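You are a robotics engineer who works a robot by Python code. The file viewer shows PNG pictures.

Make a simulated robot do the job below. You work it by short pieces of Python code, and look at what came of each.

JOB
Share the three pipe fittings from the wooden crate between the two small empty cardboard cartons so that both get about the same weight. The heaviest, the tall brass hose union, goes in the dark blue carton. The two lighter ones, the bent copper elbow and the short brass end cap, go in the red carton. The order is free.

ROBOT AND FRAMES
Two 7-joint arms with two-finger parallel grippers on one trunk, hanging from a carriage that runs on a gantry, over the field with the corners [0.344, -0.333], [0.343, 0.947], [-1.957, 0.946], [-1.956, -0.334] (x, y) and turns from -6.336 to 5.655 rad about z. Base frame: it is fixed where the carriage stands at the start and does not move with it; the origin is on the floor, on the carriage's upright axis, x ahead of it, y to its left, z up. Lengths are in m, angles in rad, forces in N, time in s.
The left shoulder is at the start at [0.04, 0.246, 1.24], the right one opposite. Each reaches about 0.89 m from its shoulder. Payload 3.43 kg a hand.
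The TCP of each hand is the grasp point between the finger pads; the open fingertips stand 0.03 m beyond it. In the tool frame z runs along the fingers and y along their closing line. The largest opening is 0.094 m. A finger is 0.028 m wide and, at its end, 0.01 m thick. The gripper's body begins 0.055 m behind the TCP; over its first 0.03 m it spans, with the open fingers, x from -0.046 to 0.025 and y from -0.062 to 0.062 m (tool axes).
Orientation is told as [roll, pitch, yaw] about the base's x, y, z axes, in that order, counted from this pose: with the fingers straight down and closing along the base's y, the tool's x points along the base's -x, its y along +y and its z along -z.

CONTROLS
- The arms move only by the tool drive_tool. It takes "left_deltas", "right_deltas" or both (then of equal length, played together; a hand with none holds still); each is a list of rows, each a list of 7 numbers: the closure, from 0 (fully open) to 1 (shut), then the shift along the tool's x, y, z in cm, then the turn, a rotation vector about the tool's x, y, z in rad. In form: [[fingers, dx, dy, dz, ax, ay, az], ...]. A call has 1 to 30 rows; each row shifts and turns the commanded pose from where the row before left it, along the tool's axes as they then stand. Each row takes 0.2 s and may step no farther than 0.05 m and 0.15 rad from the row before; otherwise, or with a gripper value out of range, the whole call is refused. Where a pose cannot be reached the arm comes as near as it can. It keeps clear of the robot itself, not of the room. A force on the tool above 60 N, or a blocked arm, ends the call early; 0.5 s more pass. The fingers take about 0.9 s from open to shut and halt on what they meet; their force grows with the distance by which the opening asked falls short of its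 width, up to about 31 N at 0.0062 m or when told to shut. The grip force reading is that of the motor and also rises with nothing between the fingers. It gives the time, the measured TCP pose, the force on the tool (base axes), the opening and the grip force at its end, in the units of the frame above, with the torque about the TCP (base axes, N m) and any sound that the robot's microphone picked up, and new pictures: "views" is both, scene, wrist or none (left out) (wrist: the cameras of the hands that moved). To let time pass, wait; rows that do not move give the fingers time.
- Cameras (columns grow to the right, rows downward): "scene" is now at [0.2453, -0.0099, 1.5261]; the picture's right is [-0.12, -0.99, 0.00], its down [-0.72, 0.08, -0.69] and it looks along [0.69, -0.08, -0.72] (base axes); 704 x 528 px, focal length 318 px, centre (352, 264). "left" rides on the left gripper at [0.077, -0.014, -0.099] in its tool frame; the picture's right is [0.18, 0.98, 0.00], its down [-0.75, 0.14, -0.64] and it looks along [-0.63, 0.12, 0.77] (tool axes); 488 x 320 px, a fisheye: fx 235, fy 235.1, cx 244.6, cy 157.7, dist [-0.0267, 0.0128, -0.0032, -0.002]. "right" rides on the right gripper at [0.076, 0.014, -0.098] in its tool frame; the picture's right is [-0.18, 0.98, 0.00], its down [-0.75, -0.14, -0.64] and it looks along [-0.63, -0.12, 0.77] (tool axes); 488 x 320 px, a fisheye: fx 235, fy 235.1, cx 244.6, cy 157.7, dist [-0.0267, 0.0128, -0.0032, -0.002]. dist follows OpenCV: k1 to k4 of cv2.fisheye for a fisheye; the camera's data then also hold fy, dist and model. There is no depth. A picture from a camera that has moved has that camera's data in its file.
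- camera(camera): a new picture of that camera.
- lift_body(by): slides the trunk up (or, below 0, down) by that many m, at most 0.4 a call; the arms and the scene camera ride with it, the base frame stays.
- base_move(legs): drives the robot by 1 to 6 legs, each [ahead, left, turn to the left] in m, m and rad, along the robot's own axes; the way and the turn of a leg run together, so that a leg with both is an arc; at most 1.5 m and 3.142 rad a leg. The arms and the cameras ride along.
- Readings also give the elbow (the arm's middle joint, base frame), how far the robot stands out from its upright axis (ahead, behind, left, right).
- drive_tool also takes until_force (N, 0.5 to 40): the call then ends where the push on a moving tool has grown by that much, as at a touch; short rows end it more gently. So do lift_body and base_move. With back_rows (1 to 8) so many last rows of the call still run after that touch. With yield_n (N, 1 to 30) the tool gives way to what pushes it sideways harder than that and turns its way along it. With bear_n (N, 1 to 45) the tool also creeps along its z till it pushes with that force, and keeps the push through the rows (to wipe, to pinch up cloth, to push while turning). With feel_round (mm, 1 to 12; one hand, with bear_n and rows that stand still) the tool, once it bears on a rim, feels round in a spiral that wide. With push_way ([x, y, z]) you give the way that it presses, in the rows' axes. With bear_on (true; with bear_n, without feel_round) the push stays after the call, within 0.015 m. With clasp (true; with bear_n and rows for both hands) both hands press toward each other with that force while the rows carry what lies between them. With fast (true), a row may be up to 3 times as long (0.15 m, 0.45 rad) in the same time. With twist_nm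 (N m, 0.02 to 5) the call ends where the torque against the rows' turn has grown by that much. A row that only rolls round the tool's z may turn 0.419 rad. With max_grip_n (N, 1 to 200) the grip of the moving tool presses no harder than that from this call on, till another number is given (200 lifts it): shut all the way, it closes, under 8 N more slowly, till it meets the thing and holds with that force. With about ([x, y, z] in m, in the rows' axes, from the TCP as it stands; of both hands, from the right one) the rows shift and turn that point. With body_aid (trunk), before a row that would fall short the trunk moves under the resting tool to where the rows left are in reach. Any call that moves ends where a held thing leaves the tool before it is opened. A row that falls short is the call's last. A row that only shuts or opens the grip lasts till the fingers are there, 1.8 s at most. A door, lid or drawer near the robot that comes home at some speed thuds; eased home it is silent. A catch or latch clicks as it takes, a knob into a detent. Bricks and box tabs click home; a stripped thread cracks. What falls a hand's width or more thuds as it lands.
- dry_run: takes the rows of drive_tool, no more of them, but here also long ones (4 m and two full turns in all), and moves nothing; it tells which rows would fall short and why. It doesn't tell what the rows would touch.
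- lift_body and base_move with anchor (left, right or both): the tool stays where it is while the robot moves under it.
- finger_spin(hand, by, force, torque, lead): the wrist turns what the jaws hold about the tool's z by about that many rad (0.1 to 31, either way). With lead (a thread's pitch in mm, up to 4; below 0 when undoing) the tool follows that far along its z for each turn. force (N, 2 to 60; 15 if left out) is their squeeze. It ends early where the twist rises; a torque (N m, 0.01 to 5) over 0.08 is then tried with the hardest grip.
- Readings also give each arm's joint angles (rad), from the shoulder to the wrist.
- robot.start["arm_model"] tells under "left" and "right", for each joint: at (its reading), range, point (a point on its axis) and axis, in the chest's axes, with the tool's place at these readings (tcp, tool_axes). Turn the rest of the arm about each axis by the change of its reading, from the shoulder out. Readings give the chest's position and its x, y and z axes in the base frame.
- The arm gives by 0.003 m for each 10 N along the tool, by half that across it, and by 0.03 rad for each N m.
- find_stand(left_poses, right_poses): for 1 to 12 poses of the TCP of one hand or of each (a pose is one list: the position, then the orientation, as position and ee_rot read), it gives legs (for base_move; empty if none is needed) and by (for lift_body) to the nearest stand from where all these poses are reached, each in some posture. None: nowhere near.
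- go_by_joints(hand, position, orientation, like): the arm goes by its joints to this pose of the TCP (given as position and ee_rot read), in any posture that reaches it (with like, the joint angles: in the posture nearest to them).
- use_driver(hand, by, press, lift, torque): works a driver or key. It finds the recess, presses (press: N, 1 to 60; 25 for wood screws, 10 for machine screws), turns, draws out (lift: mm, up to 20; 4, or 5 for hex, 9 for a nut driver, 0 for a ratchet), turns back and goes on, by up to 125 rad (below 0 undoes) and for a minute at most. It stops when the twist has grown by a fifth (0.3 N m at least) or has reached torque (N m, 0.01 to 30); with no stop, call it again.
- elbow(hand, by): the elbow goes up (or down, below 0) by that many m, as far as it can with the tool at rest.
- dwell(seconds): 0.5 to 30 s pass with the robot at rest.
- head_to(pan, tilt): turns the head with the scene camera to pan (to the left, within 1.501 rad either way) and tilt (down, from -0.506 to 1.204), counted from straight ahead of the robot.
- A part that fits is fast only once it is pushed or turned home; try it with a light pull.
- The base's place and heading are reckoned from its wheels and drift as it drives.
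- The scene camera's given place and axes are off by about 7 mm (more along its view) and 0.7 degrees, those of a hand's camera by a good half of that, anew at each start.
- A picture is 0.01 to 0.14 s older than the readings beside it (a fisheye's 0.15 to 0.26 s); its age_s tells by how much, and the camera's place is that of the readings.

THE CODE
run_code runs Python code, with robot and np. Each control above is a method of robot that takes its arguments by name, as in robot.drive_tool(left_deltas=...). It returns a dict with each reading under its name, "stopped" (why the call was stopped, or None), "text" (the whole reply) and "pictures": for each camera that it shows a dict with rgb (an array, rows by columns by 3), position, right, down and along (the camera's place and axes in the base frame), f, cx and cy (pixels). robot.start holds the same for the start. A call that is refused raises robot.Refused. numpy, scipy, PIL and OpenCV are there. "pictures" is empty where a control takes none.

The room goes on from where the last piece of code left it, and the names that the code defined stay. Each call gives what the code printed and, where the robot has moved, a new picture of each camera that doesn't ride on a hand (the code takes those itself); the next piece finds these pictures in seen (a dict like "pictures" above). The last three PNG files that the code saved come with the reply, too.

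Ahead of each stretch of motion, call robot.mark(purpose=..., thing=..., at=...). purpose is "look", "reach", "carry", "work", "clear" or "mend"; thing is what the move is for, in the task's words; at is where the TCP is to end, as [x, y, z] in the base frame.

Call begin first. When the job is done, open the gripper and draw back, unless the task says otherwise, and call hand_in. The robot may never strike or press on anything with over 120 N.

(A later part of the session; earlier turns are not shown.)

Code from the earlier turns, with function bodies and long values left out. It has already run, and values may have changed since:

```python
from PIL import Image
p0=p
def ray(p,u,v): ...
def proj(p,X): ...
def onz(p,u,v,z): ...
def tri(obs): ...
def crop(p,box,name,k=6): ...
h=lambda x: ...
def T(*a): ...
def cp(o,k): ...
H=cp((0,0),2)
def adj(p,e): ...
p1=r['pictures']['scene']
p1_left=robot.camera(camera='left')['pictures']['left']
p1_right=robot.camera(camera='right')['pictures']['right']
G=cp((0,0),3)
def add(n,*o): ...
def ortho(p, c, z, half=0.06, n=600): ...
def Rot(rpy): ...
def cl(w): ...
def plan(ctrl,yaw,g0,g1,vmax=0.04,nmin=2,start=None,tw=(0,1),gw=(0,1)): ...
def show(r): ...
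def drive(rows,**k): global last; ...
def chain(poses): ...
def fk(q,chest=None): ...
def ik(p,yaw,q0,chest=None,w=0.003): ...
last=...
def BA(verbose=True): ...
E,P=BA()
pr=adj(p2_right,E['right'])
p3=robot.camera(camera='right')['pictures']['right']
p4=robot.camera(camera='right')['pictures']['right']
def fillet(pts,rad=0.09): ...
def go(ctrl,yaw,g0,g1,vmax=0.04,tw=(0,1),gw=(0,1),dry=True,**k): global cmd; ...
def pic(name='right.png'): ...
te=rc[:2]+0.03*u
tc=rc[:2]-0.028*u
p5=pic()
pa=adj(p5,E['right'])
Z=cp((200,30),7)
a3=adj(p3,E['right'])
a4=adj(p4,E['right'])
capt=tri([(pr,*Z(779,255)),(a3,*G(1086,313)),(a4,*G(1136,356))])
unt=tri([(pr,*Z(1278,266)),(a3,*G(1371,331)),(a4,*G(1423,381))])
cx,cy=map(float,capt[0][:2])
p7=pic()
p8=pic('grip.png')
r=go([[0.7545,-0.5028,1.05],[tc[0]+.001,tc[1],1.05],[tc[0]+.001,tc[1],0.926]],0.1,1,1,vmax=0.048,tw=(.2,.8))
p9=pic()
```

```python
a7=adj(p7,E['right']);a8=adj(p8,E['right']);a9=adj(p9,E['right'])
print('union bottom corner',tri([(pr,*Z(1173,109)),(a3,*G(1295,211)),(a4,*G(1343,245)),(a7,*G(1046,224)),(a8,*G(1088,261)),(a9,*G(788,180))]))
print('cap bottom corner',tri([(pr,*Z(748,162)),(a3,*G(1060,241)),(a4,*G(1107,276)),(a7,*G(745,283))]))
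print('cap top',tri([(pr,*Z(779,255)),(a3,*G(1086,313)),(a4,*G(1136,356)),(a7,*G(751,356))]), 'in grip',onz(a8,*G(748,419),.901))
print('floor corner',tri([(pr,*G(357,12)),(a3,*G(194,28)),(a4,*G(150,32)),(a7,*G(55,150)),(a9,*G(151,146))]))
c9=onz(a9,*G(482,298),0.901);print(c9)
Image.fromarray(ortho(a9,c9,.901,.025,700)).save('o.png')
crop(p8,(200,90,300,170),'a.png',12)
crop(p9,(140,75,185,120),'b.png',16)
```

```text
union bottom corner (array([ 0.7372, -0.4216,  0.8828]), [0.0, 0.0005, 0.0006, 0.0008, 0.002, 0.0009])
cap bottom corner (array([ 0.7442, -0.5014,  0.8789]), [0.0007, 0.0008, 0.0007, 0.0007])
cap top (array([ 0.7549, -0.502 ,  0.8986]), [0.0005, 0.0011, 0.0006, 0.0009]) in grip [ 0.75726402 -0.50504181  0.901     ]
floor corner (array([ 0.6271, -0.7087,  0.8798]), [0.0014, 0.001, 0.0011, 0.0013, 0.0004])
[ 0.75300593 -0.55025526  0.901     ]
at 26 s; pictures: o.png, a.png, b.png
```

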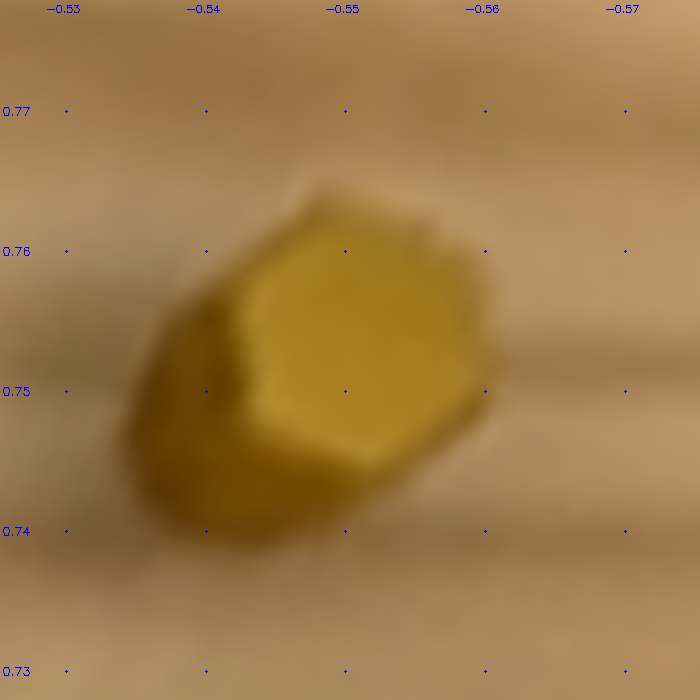

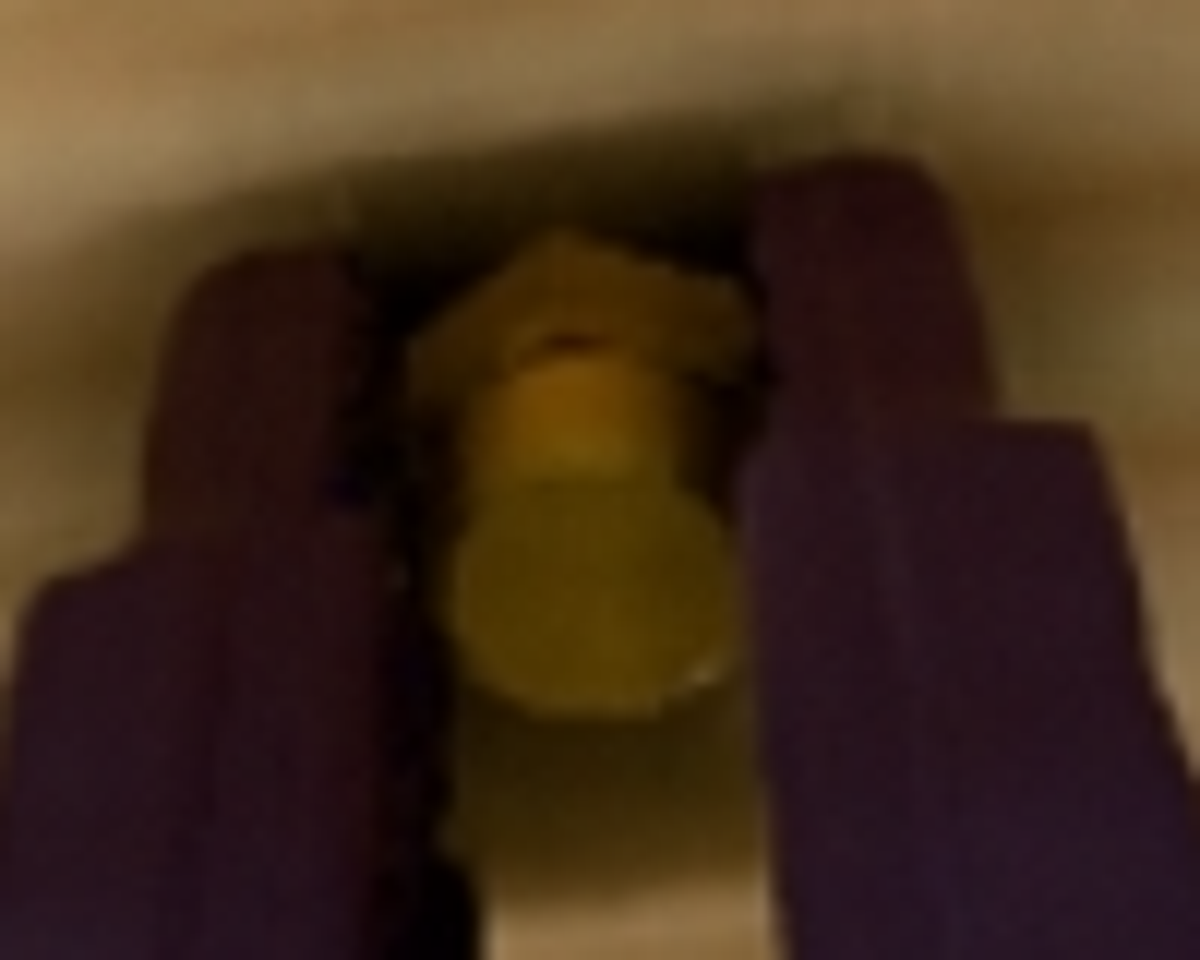

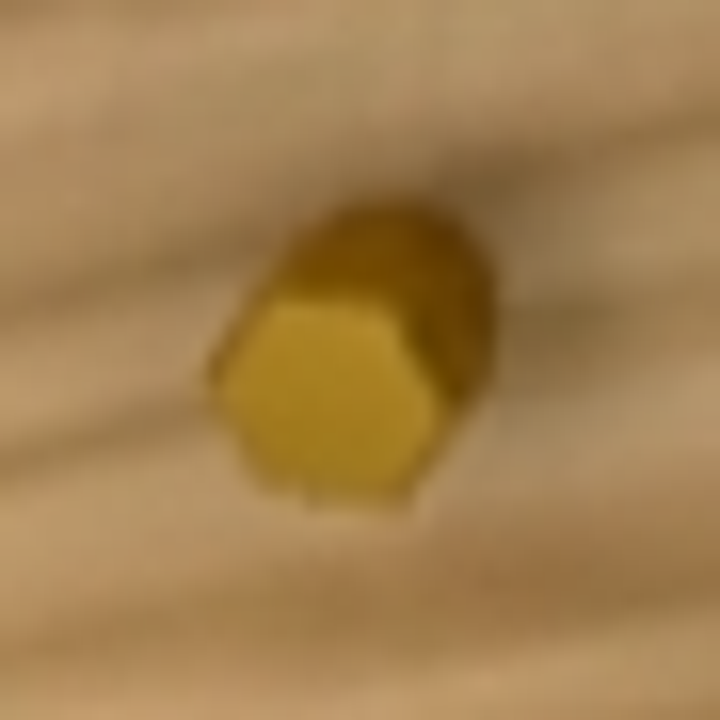

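```python
robot.mark(purpose='mend',thing='short brass end cap',at=[0.754,-0.551,0.915])
cmd=(last['right_position'],last['right_ee_rot'])
r=go([[0.755,-0.551,1.03],[0.755,-0.551,0.945]],0.145,cl(0.043),cl(0.043),vmax=0.035,tw=(0,.8))
p10=pic();a10=adj(p10,E['right'])
Image.fromarray(np.hstack([ortho(a9,c9,.901,.03,600),ortho(a10,c9,.901,.03,600)])).save('o.png')
```

```text
{'stopped': None, 'clock': 27.8, 'right_position': [0.7528, -0.5495, 0.9455], 'right_ee_rot': [0.005, -0.001, 0.15], 'right_contact_force': [-0.5, 0.9, 1.0], 'right_width': 0.0432, 'right_grip_force': 0.0, 'right_joint angles': [1.878, 1.011, -2.29, 1.049, -1.246, 0.37, 1.459], 'right_elbow': [0.4813, -0.4704, 1.2783], 'chest position': [0.2478, 0.05, 1.2406]}
  > right joints allow a turn about the tool's z of: [1.571, -4.538]
at 28 s; pictures: scene, right.png, o.png
```

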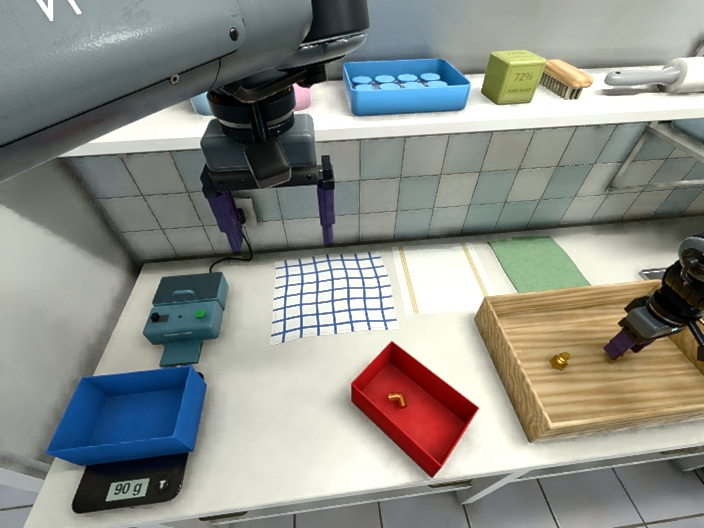

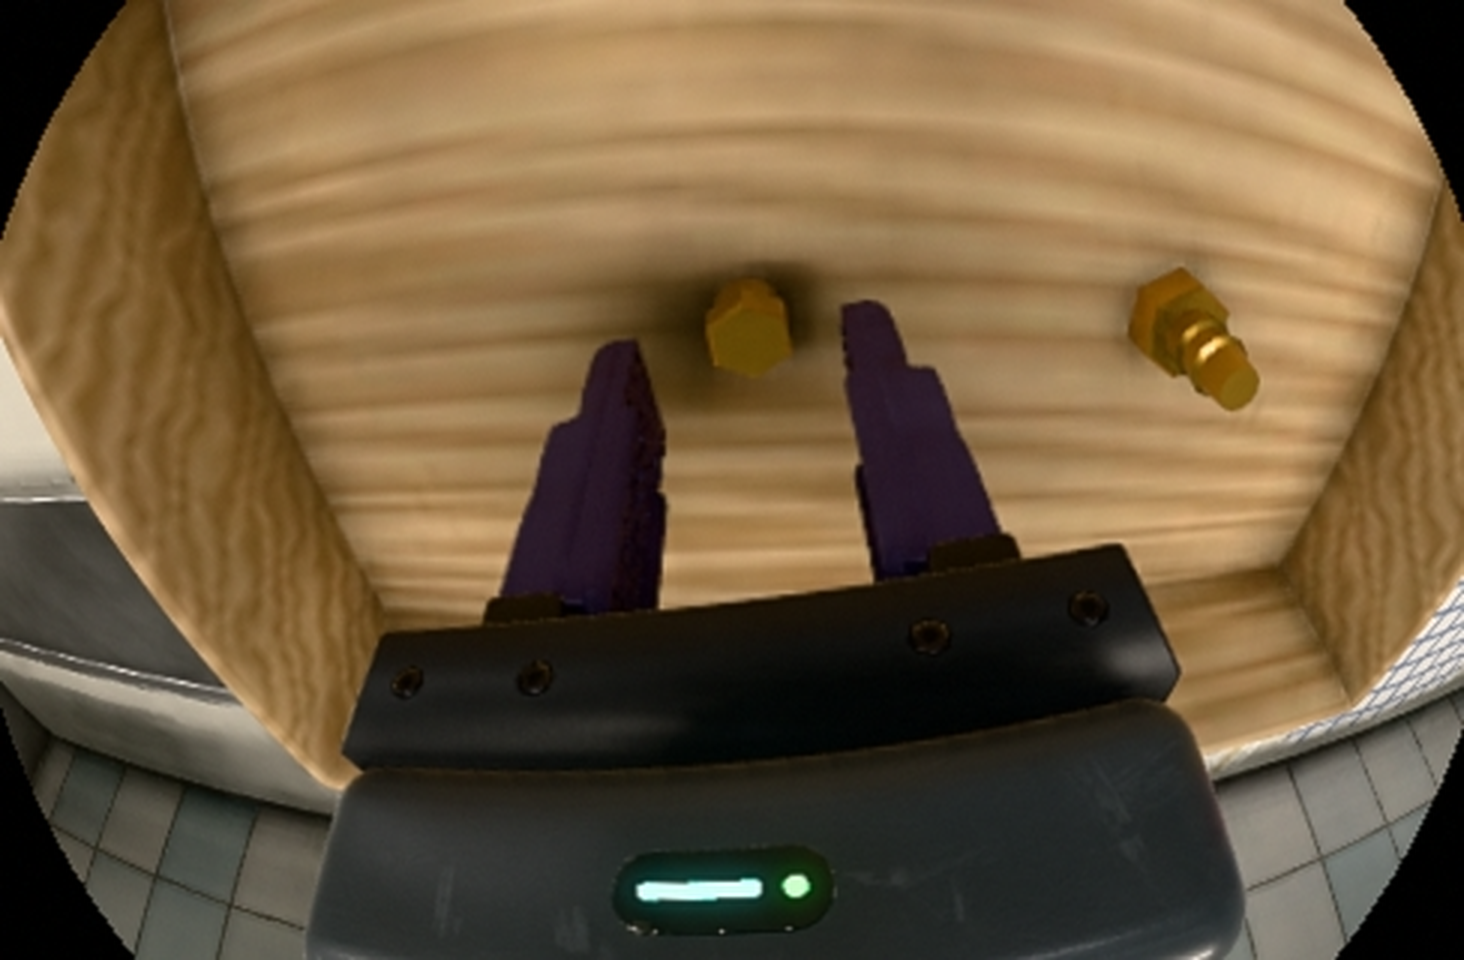

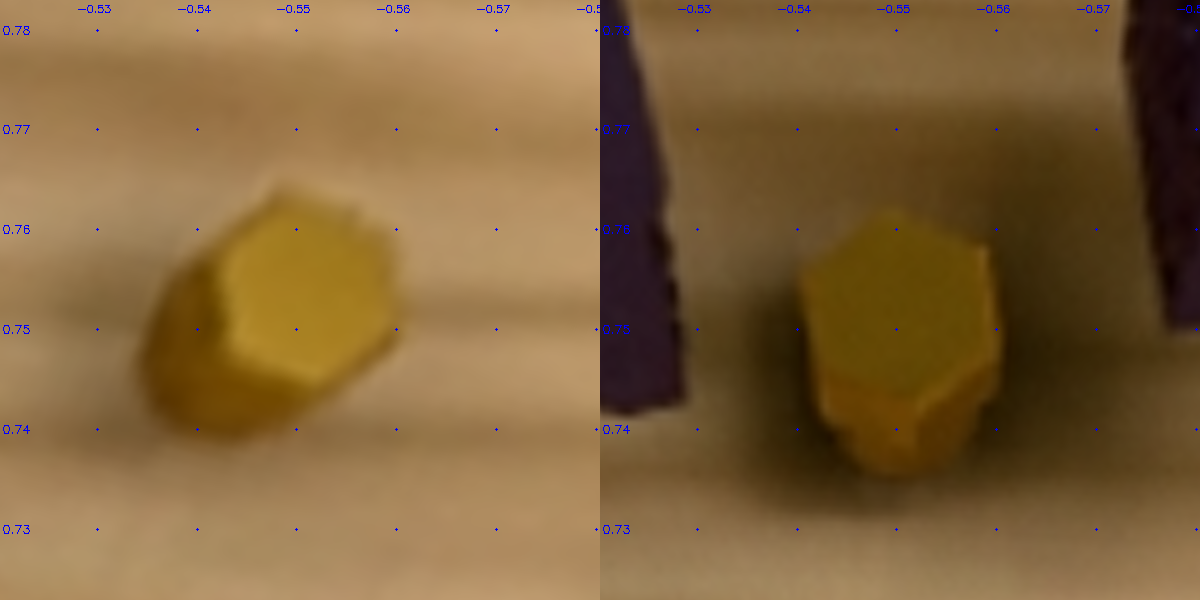

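```python
r=go([[0.755,-0.552,0.9155]],0.145,cl(0.043),cl(0.043),vmax=0.008,until_force=4)
r=drive([[1,0,0,0,0,0,0]],views='none',max_grip_n=20)
p11=pic('grip.png')
crop(p11,(200,90,300,170),'a.png',12)
print(robot.camera(camera='right')['text'])
```

```text
{'stopped': "stopped in row 5 (right hand): the force on the tool changed by as much as was asked; the commanded pose now lies on the row's line, as far along as the tool got", 'clock': 29.8, 'right_position': [0.7546, -0.5506, 0.919], 'right_ee_rot': [0.005, -0.001, 0.149], 'right_contact_force': [-1.2, 1.0, 0.4], 'right_width': 0.0432, 'right_grip_force': 0.0, 'right_joint angles': [1.778, 1.016, -2.215, 1.023, -1.22, 0.337, 1.452], 'right_elbow': [0.4843, -0.4711, 1.262], 'chest position': [0.2461, 0.0505, 1.2409]}
  > right joints allow a turn about the tool's z of: [1.745, -4.538]
  > stopped in row 5 (right hand): the force on the tool changed by as much as was asked; the commanded pose now lies on the row's line, as far along as the tool got
{'stopped': None, 'clock': 31.2, 'right_position': [0.7546, -0.5509, 0.919], 'right_ee_rot': [0.005, -0.001, 0.149], 'right_contact_force': [-0.3, 0.3, 1.1], 'right_width': 0.0207, 'right_grip_force': 18.0, 'right_joint angles': [1.778, 1.016, -2.215, 1.021, -1.22, 0.337, 1.452], 'right_elbow': [0.4843, -0.4711, 1.262], 'chest position': [0.2461, 0.0505, 1.2409]}
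  > right joints allow a turn about the tool's z of: [1.745, -4.538]
taken
at 31 s; pictures: scene, grip.png, a.png
```

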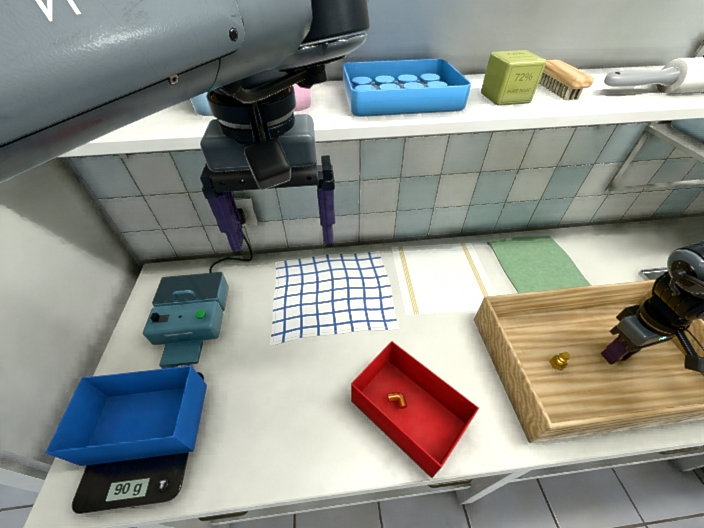

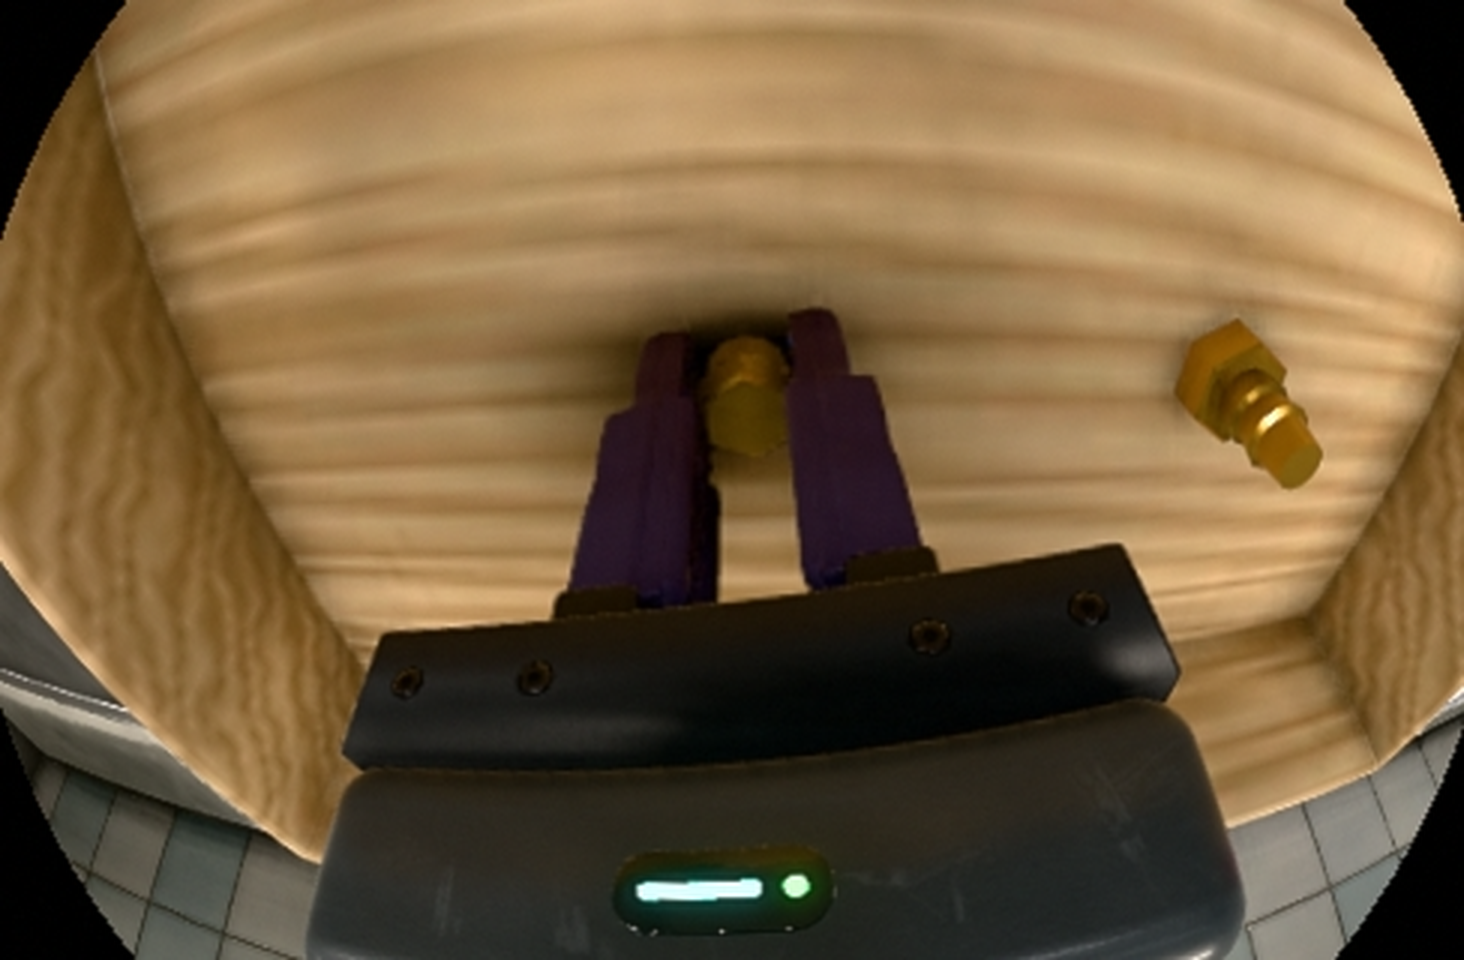

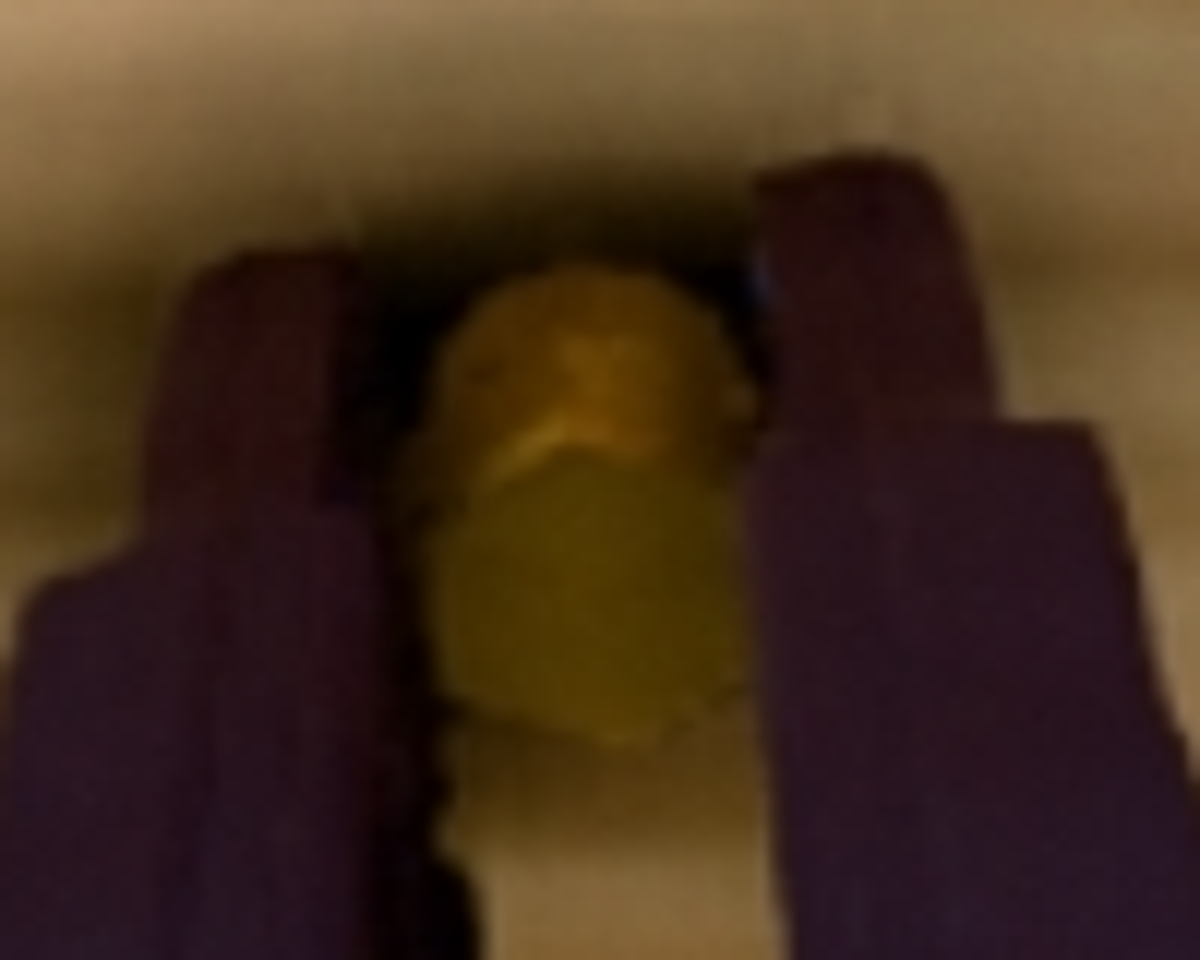

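```python
cmd=([0.755,-0.5518,0.919],[0,0,0.145])
robot.mark(purpose='carry',thing='short brass end cap',at=[float(tc[0]),float(tc[1]),0.916])
r=go([[0.755,-0.5518,1.035],[0.742,-0.48,1.035]],0.145,1,1,vmax=0.022,max_grip_n=11)
p12=pic()
crop(p12,(200,90,300,170),'a.png',12)
```

```text
{'stopped': None, 'clock': 33.7, 'right_position': [0.7419, -0.4786, 1.0343], 'right_ee_rot': [0.005, -0.001, 0.149], 'right_contact_force': [0.4, -0.2, -0.3], 'right_width': 0.0208, 'right_grip_force': 13.1, 'right_joint angles': [2.103, 1.072, -2.208, 1.356, -1.466, 0.278, 1.642], 'right_elbow': [0.454, -0.4818, 1.3173], 'chest position': [0.2461, 0.0505, 1.2411]}
  > right joints allow a turn about the tool's z of: [1.222, -4.712]
at 34 s; pictures: scene, right.png, a.png
```

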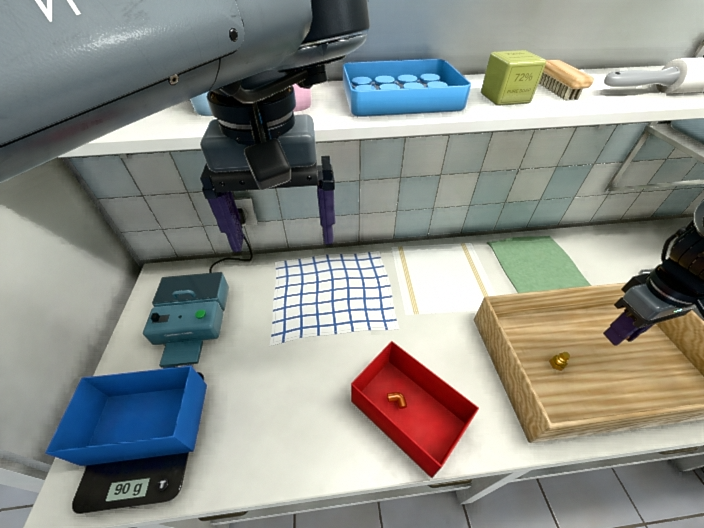

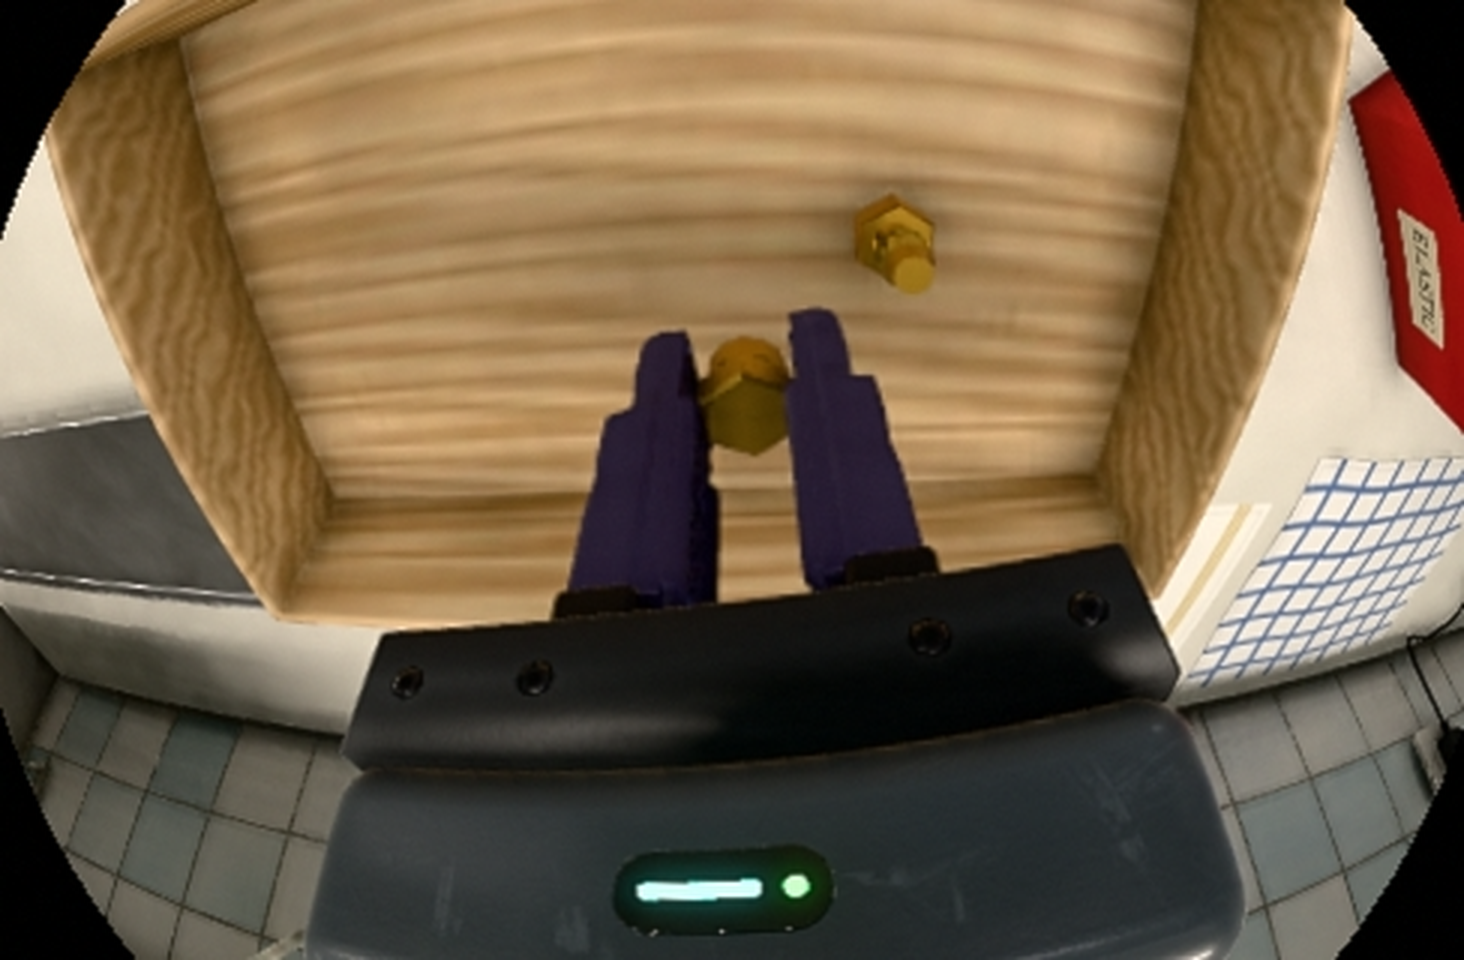

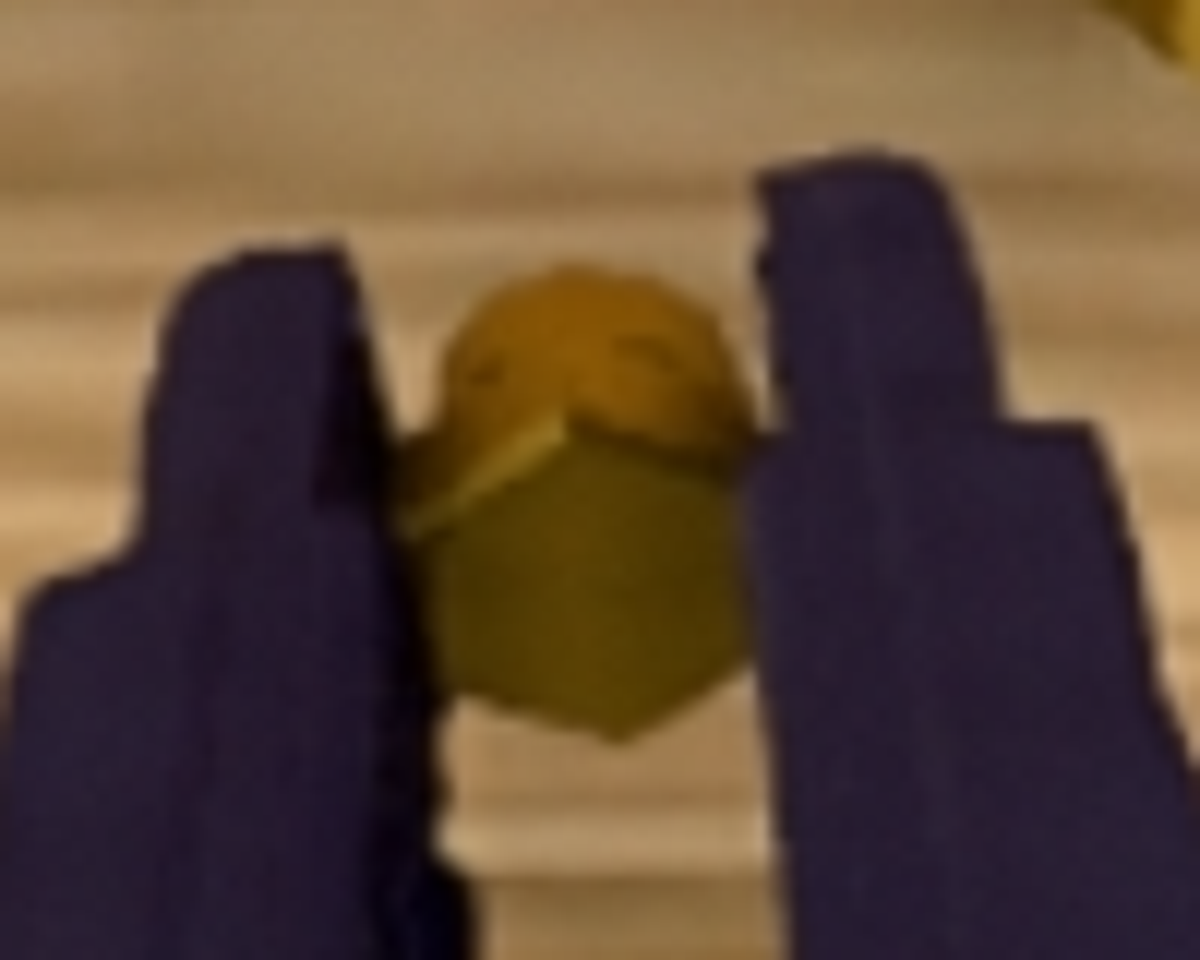

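```python
r=go([[tc[0]+.001,tc[1],1.045],[tc[0]+.001,tc[1],0.925]],0.145,1,1,vmax=0.036)
assert not r['stopped']
r=drive([[1,0,0,.4,0,0,0]]+[[1,0,0,.2,0,0,0]]*4,until_force=3,views='none')
p13=pic()
```

```text
{'stopped': None, 'clock': 37.5, 'right_position': [0.6748, -0.1077, 0.9254], 'right_ee_rot': [0.003, -0.001, 0.149], 'right_contact_force': [0.5, 0.0, -0.2], 'right_width': 0.0208, 'right_grip_force': 13.0, 'right_joint angles': [1.852, 0.552, -2.096, 1.981, -1.129, 0.073, 2.805], 'right_elbow': [0.5819, -0.3533, 1.3085], 'chest position': [0.2461, 0.0505, 1.2411]}
  > right joints allow a turn about the tool's z of: [0.175, -5.934]
{'stopped': None, 'clock': 38.7, 'right_position': [0.6747, -0.1071, 0.9134], 'right_ee_rot': [0.005, -0.001, 0.149], 'right_contact_force': [-0.8, 0.8, 2.0], 'right_width': 0.0208, 'right_grip_force': 12.5, 'right_joint angles': [1.827, 0.545, -2.103, 1.969, -1.119, 0.054, 2.8], 'right_elbow': [0.5839, -0.3483, 1.3009], 'chest position': [0.2461, 0.0506, 1.2412]}
  > right joints allow a turn about the tool's z of: [0.175, -5.934]
at 39 s; pictures: scene, right.png
```

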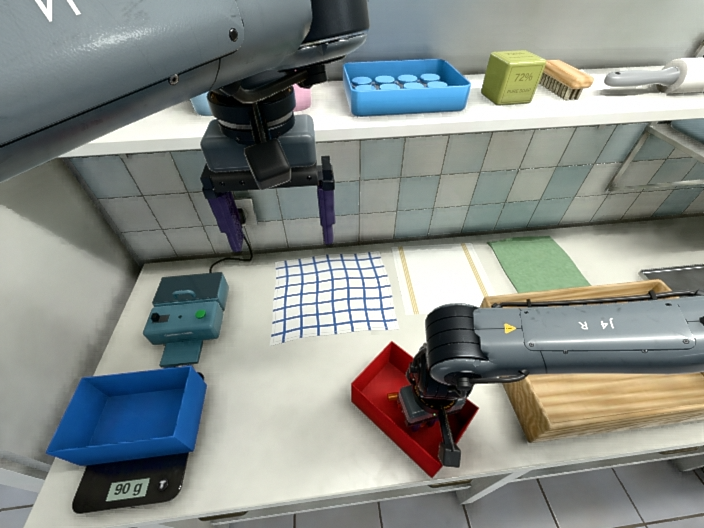

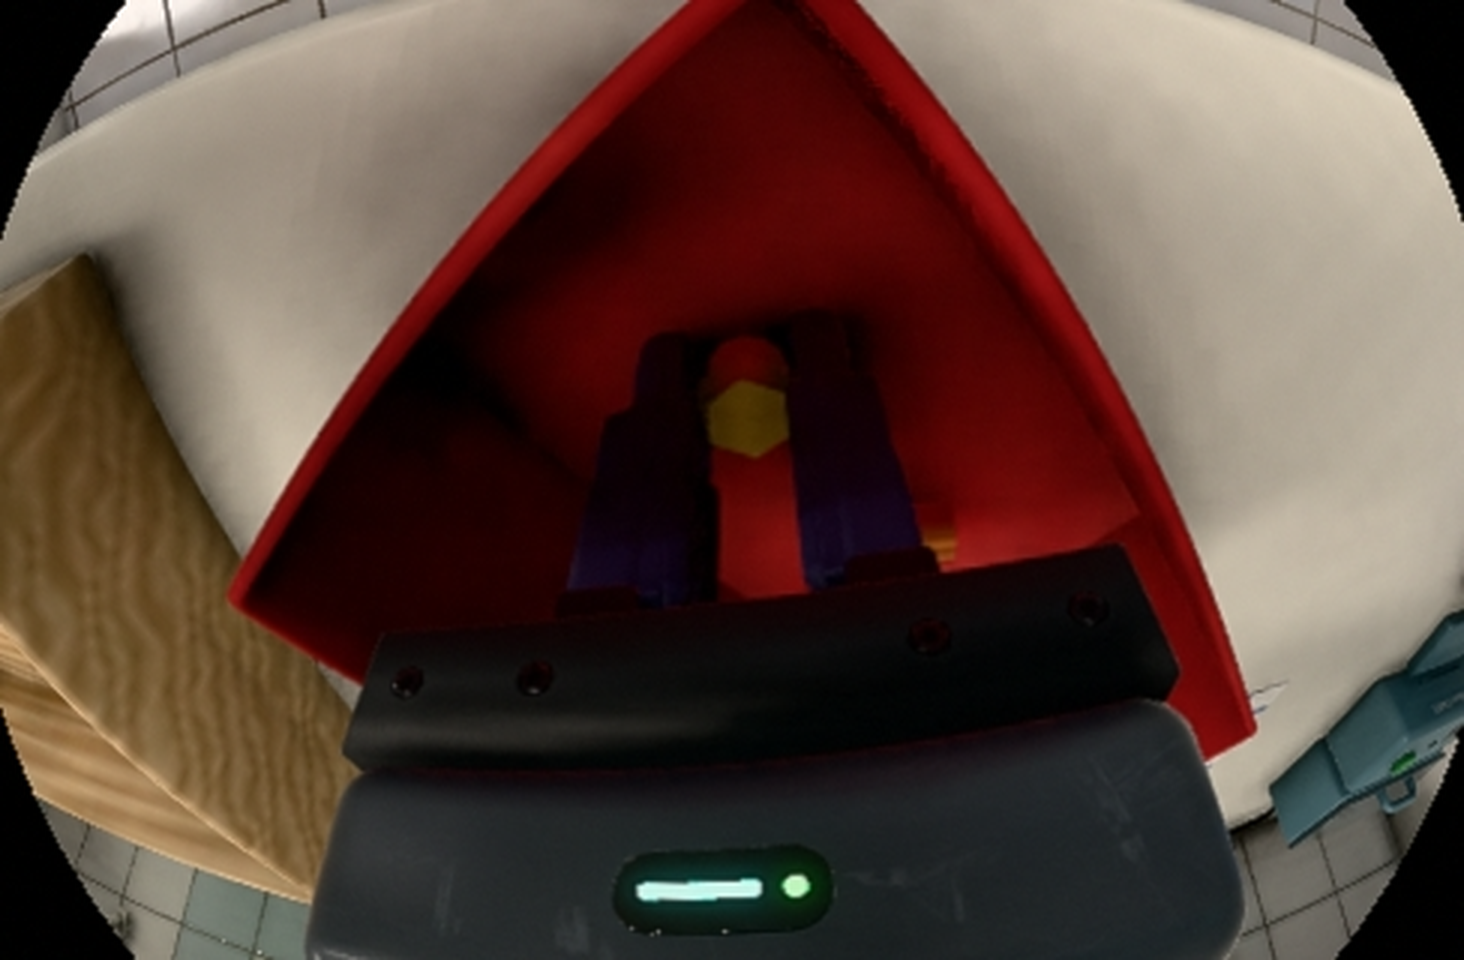

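```python
robot.mark(purpose='clear',thing='short brass end cap',at=[float(tc[0]),float(tc[1]),0.914])
r=drive([[cl(0.033),0,0,0,0,0,0]],views='none')
assert r['right_width']>0.029
cmd=([tc[0]+.001,tc[1],0.913],[0,0,0.145])
ux,uy=0.7535,-0.4238
robot.mark(purpose='reach',thing='tall brass hose union',at=[ux,uy,0.9195])
r=go([[tc[0]+.001,tc[1],1.055],[ux,uy,1.055],[ux,uy,0.94]],-0.005,cl(0.033),cl(0.052),vmax=0.045,tw=(.2,.8),gw=(.3,.55))
p14=pic();a14=adj(p14,E['right'])
Image.fromarray(np.hstack([ortho(a14,[ux,uy],.888,.04,600),ortho(a14,[ux,uy],.9256,.04,600)])).save('o.png')
```

```text
{'stopped': None, 'clock': 39.5, 'right_position': [0.6751, -0.1071, 0.9134], 'right_ee_rot': [0.003, 0.001, 0.149], 'right_contact_force': [0.6, 0.4, 2.5], 'right_width': 0.033, 'right_grip_force': 0.0, 'right_joint angles': [1.827, 0.543, -2.103, 1.967, -1.119, 0.054, 2.8], 'right_elbow': [0.5839, -0.3483, 1.3009], 'chest position': [0.2462, 0.0505, 1.2412]}
  > right joints allow a turn about the tool's z of: [0.175, -5.934]
{'stopped': None, 'clock': 42.9, 'right_position': [0.7526, -0.4234, 0.9393], 'right_ee_rot': [0.001, 0.002, -0.004], 'right_contact_force': [-0.5, 0.6, -0.1], 'right_width': 0.0518, 'right_grip_force': 0.0, 'right_joint angles': [1.967, 0.99, -2.313, 1.466, -1.189, 0.257, 2.018], 'right_elbow': [0.4822, -0.4698, 1.3016], 'chest position': [0.246, 0.0506, 1.2406]}
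  > right joints allow a turn about the tool's z of: [1.047, -5.061]
at 43 s; pictures: scene, right.png, o.png
```

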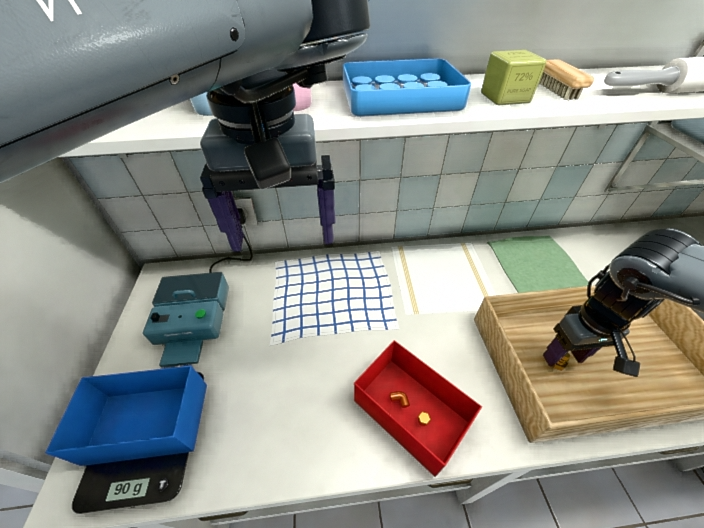

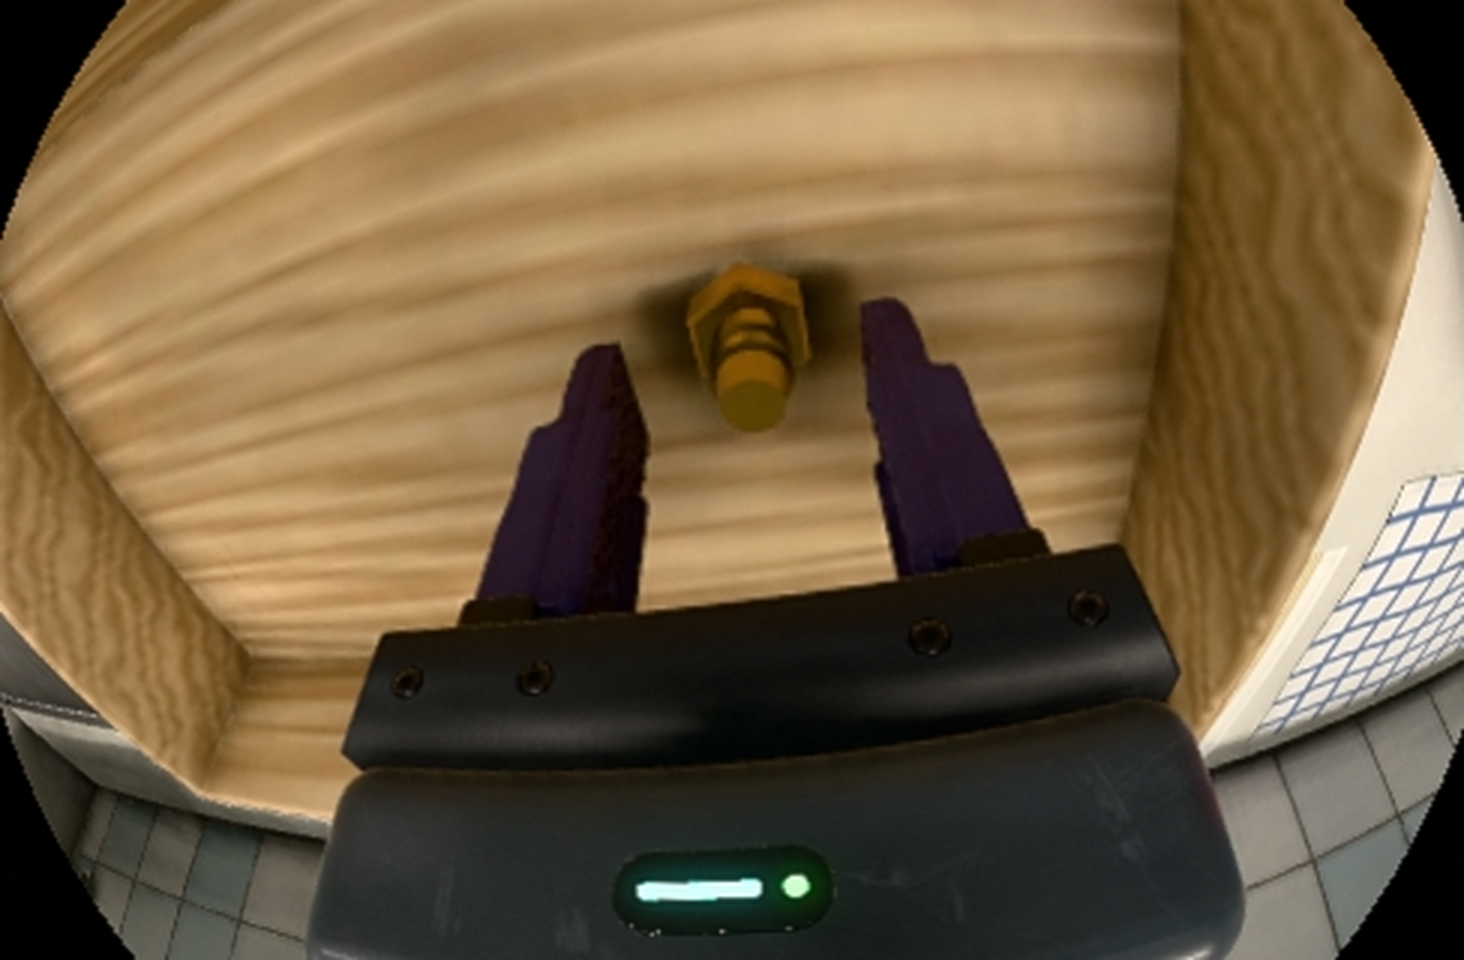

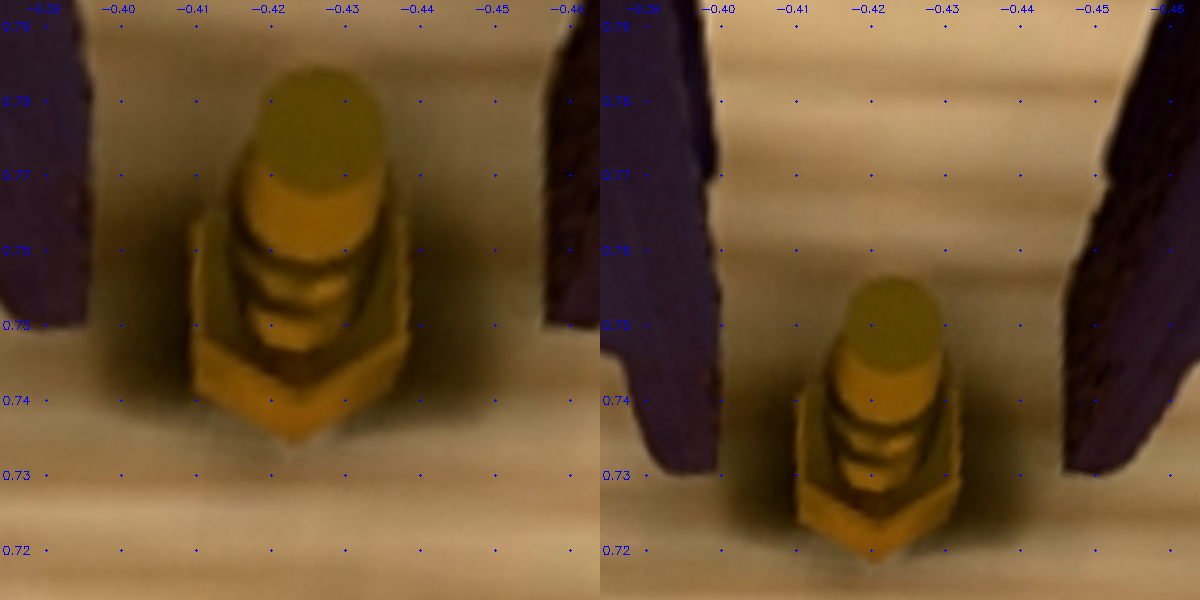

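```python
l0=adj(p0_left,E['left']);l1=adj(p1_left,E['left']);s0=adj(p0,E['scene']);s1=adj(p1,E['scene']);r0=adj(p0_right,E['right']);r1=adj(p1_right,E['right'])
def ony(p,u,v,y):
    o,d=ray(p,u,v);return (o+d*(y-o[1])/d[1]).round(3)
def onx(p,u,v,x):
    o,d=ray(p,u,v);return (o+d*(x-o[0])/d[0]).round(3)
for nm,p,uv in [('l1',l1,G(1305,177)),('l1',l1,G(1380,225)),('l1',l1,G(1460,290)),('l0',l0,H(815,250)),('l0',l0,H(900,340)),('l0',l0,H(960,440)),('s0',s0,H(0,610)),('s0',s0,H(140,735)),('s0',s0,H(0,565)),('s0',s0,H(155,712)),('s1',s1,H(0,900)),('s1',s1,H(90,935))]:
    print(nm,'floor',onz(p,*uv,0).round(2),' y=.57',ony(p,*uv,.57))
print('switch',ony(l0,*H(873,515),.57),onx(l0,*H(873,515),1.18))
print('switch corner',tri([(l0,*H(843,508)),(l1,*G(1432,567))]))
print('shelf end',onz(l1,*G(1355,800),1.32))
pl=robot.camera(camera='left')['pictures']['left']
crop(p0_left,(340,0,488,320),'a.png',4);crop(pl,(340,0,488,320),'b.png',4);crop(p0,(0,100,200,500),'c.png',3)
```

```text
l1 floor [0.65 1.49 0.  ]  y=.57 [0.686 0.57  0.909]
l1 floor [0.64 1.87 0.  ]  y=.57 [0.687 0.57  1.012]
l1 floor [0.64 2.48 0.  ]  y=.57 [0.691 0.57  1.11 ]
l0 floor [1.01 1.49 0.  ]  y=.57 [0.661 0.57  0.879]
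l0 floor [1.35 2.58 0.  ]  y=.57 [0.646 0.57  1.101]
l0 floor [2.36 5.39 0.  ]  y=.57 [0.65  0.57  1.257]
s0 floor [1.59 1.96 0.  ]  y=.57 [0.645 0.57  1.072]
s0 floor [1.13 1.34 0.  ]  y=.57 [0.626 0.57  0.869]
s0 floor [1.78 2.07 0.  ]  y=.57 [0.676 0.57  1.097]
s0 floor [1.19 1.34 0.  ]  y=.57 [0.655 0.57  0.866]
s1 floor [ 1.02  1.5  -0.  ]  y=.57 [0.684 0.57  0.97 ]
s1 floor [0.93 1.28 0.  ]  y=.57 [0.68  0.57  0.868]
switch [0.804 0.57  1.252] [1.18  1.159 1.093]
switch corner (array([0.8537, 0.5808, 1.2101]), [0.0007, 0.0007])
shelf end [0.95134845 0.4965832  1.32      ]
at 43 s; pictures: a.png, b.png, c.png
```

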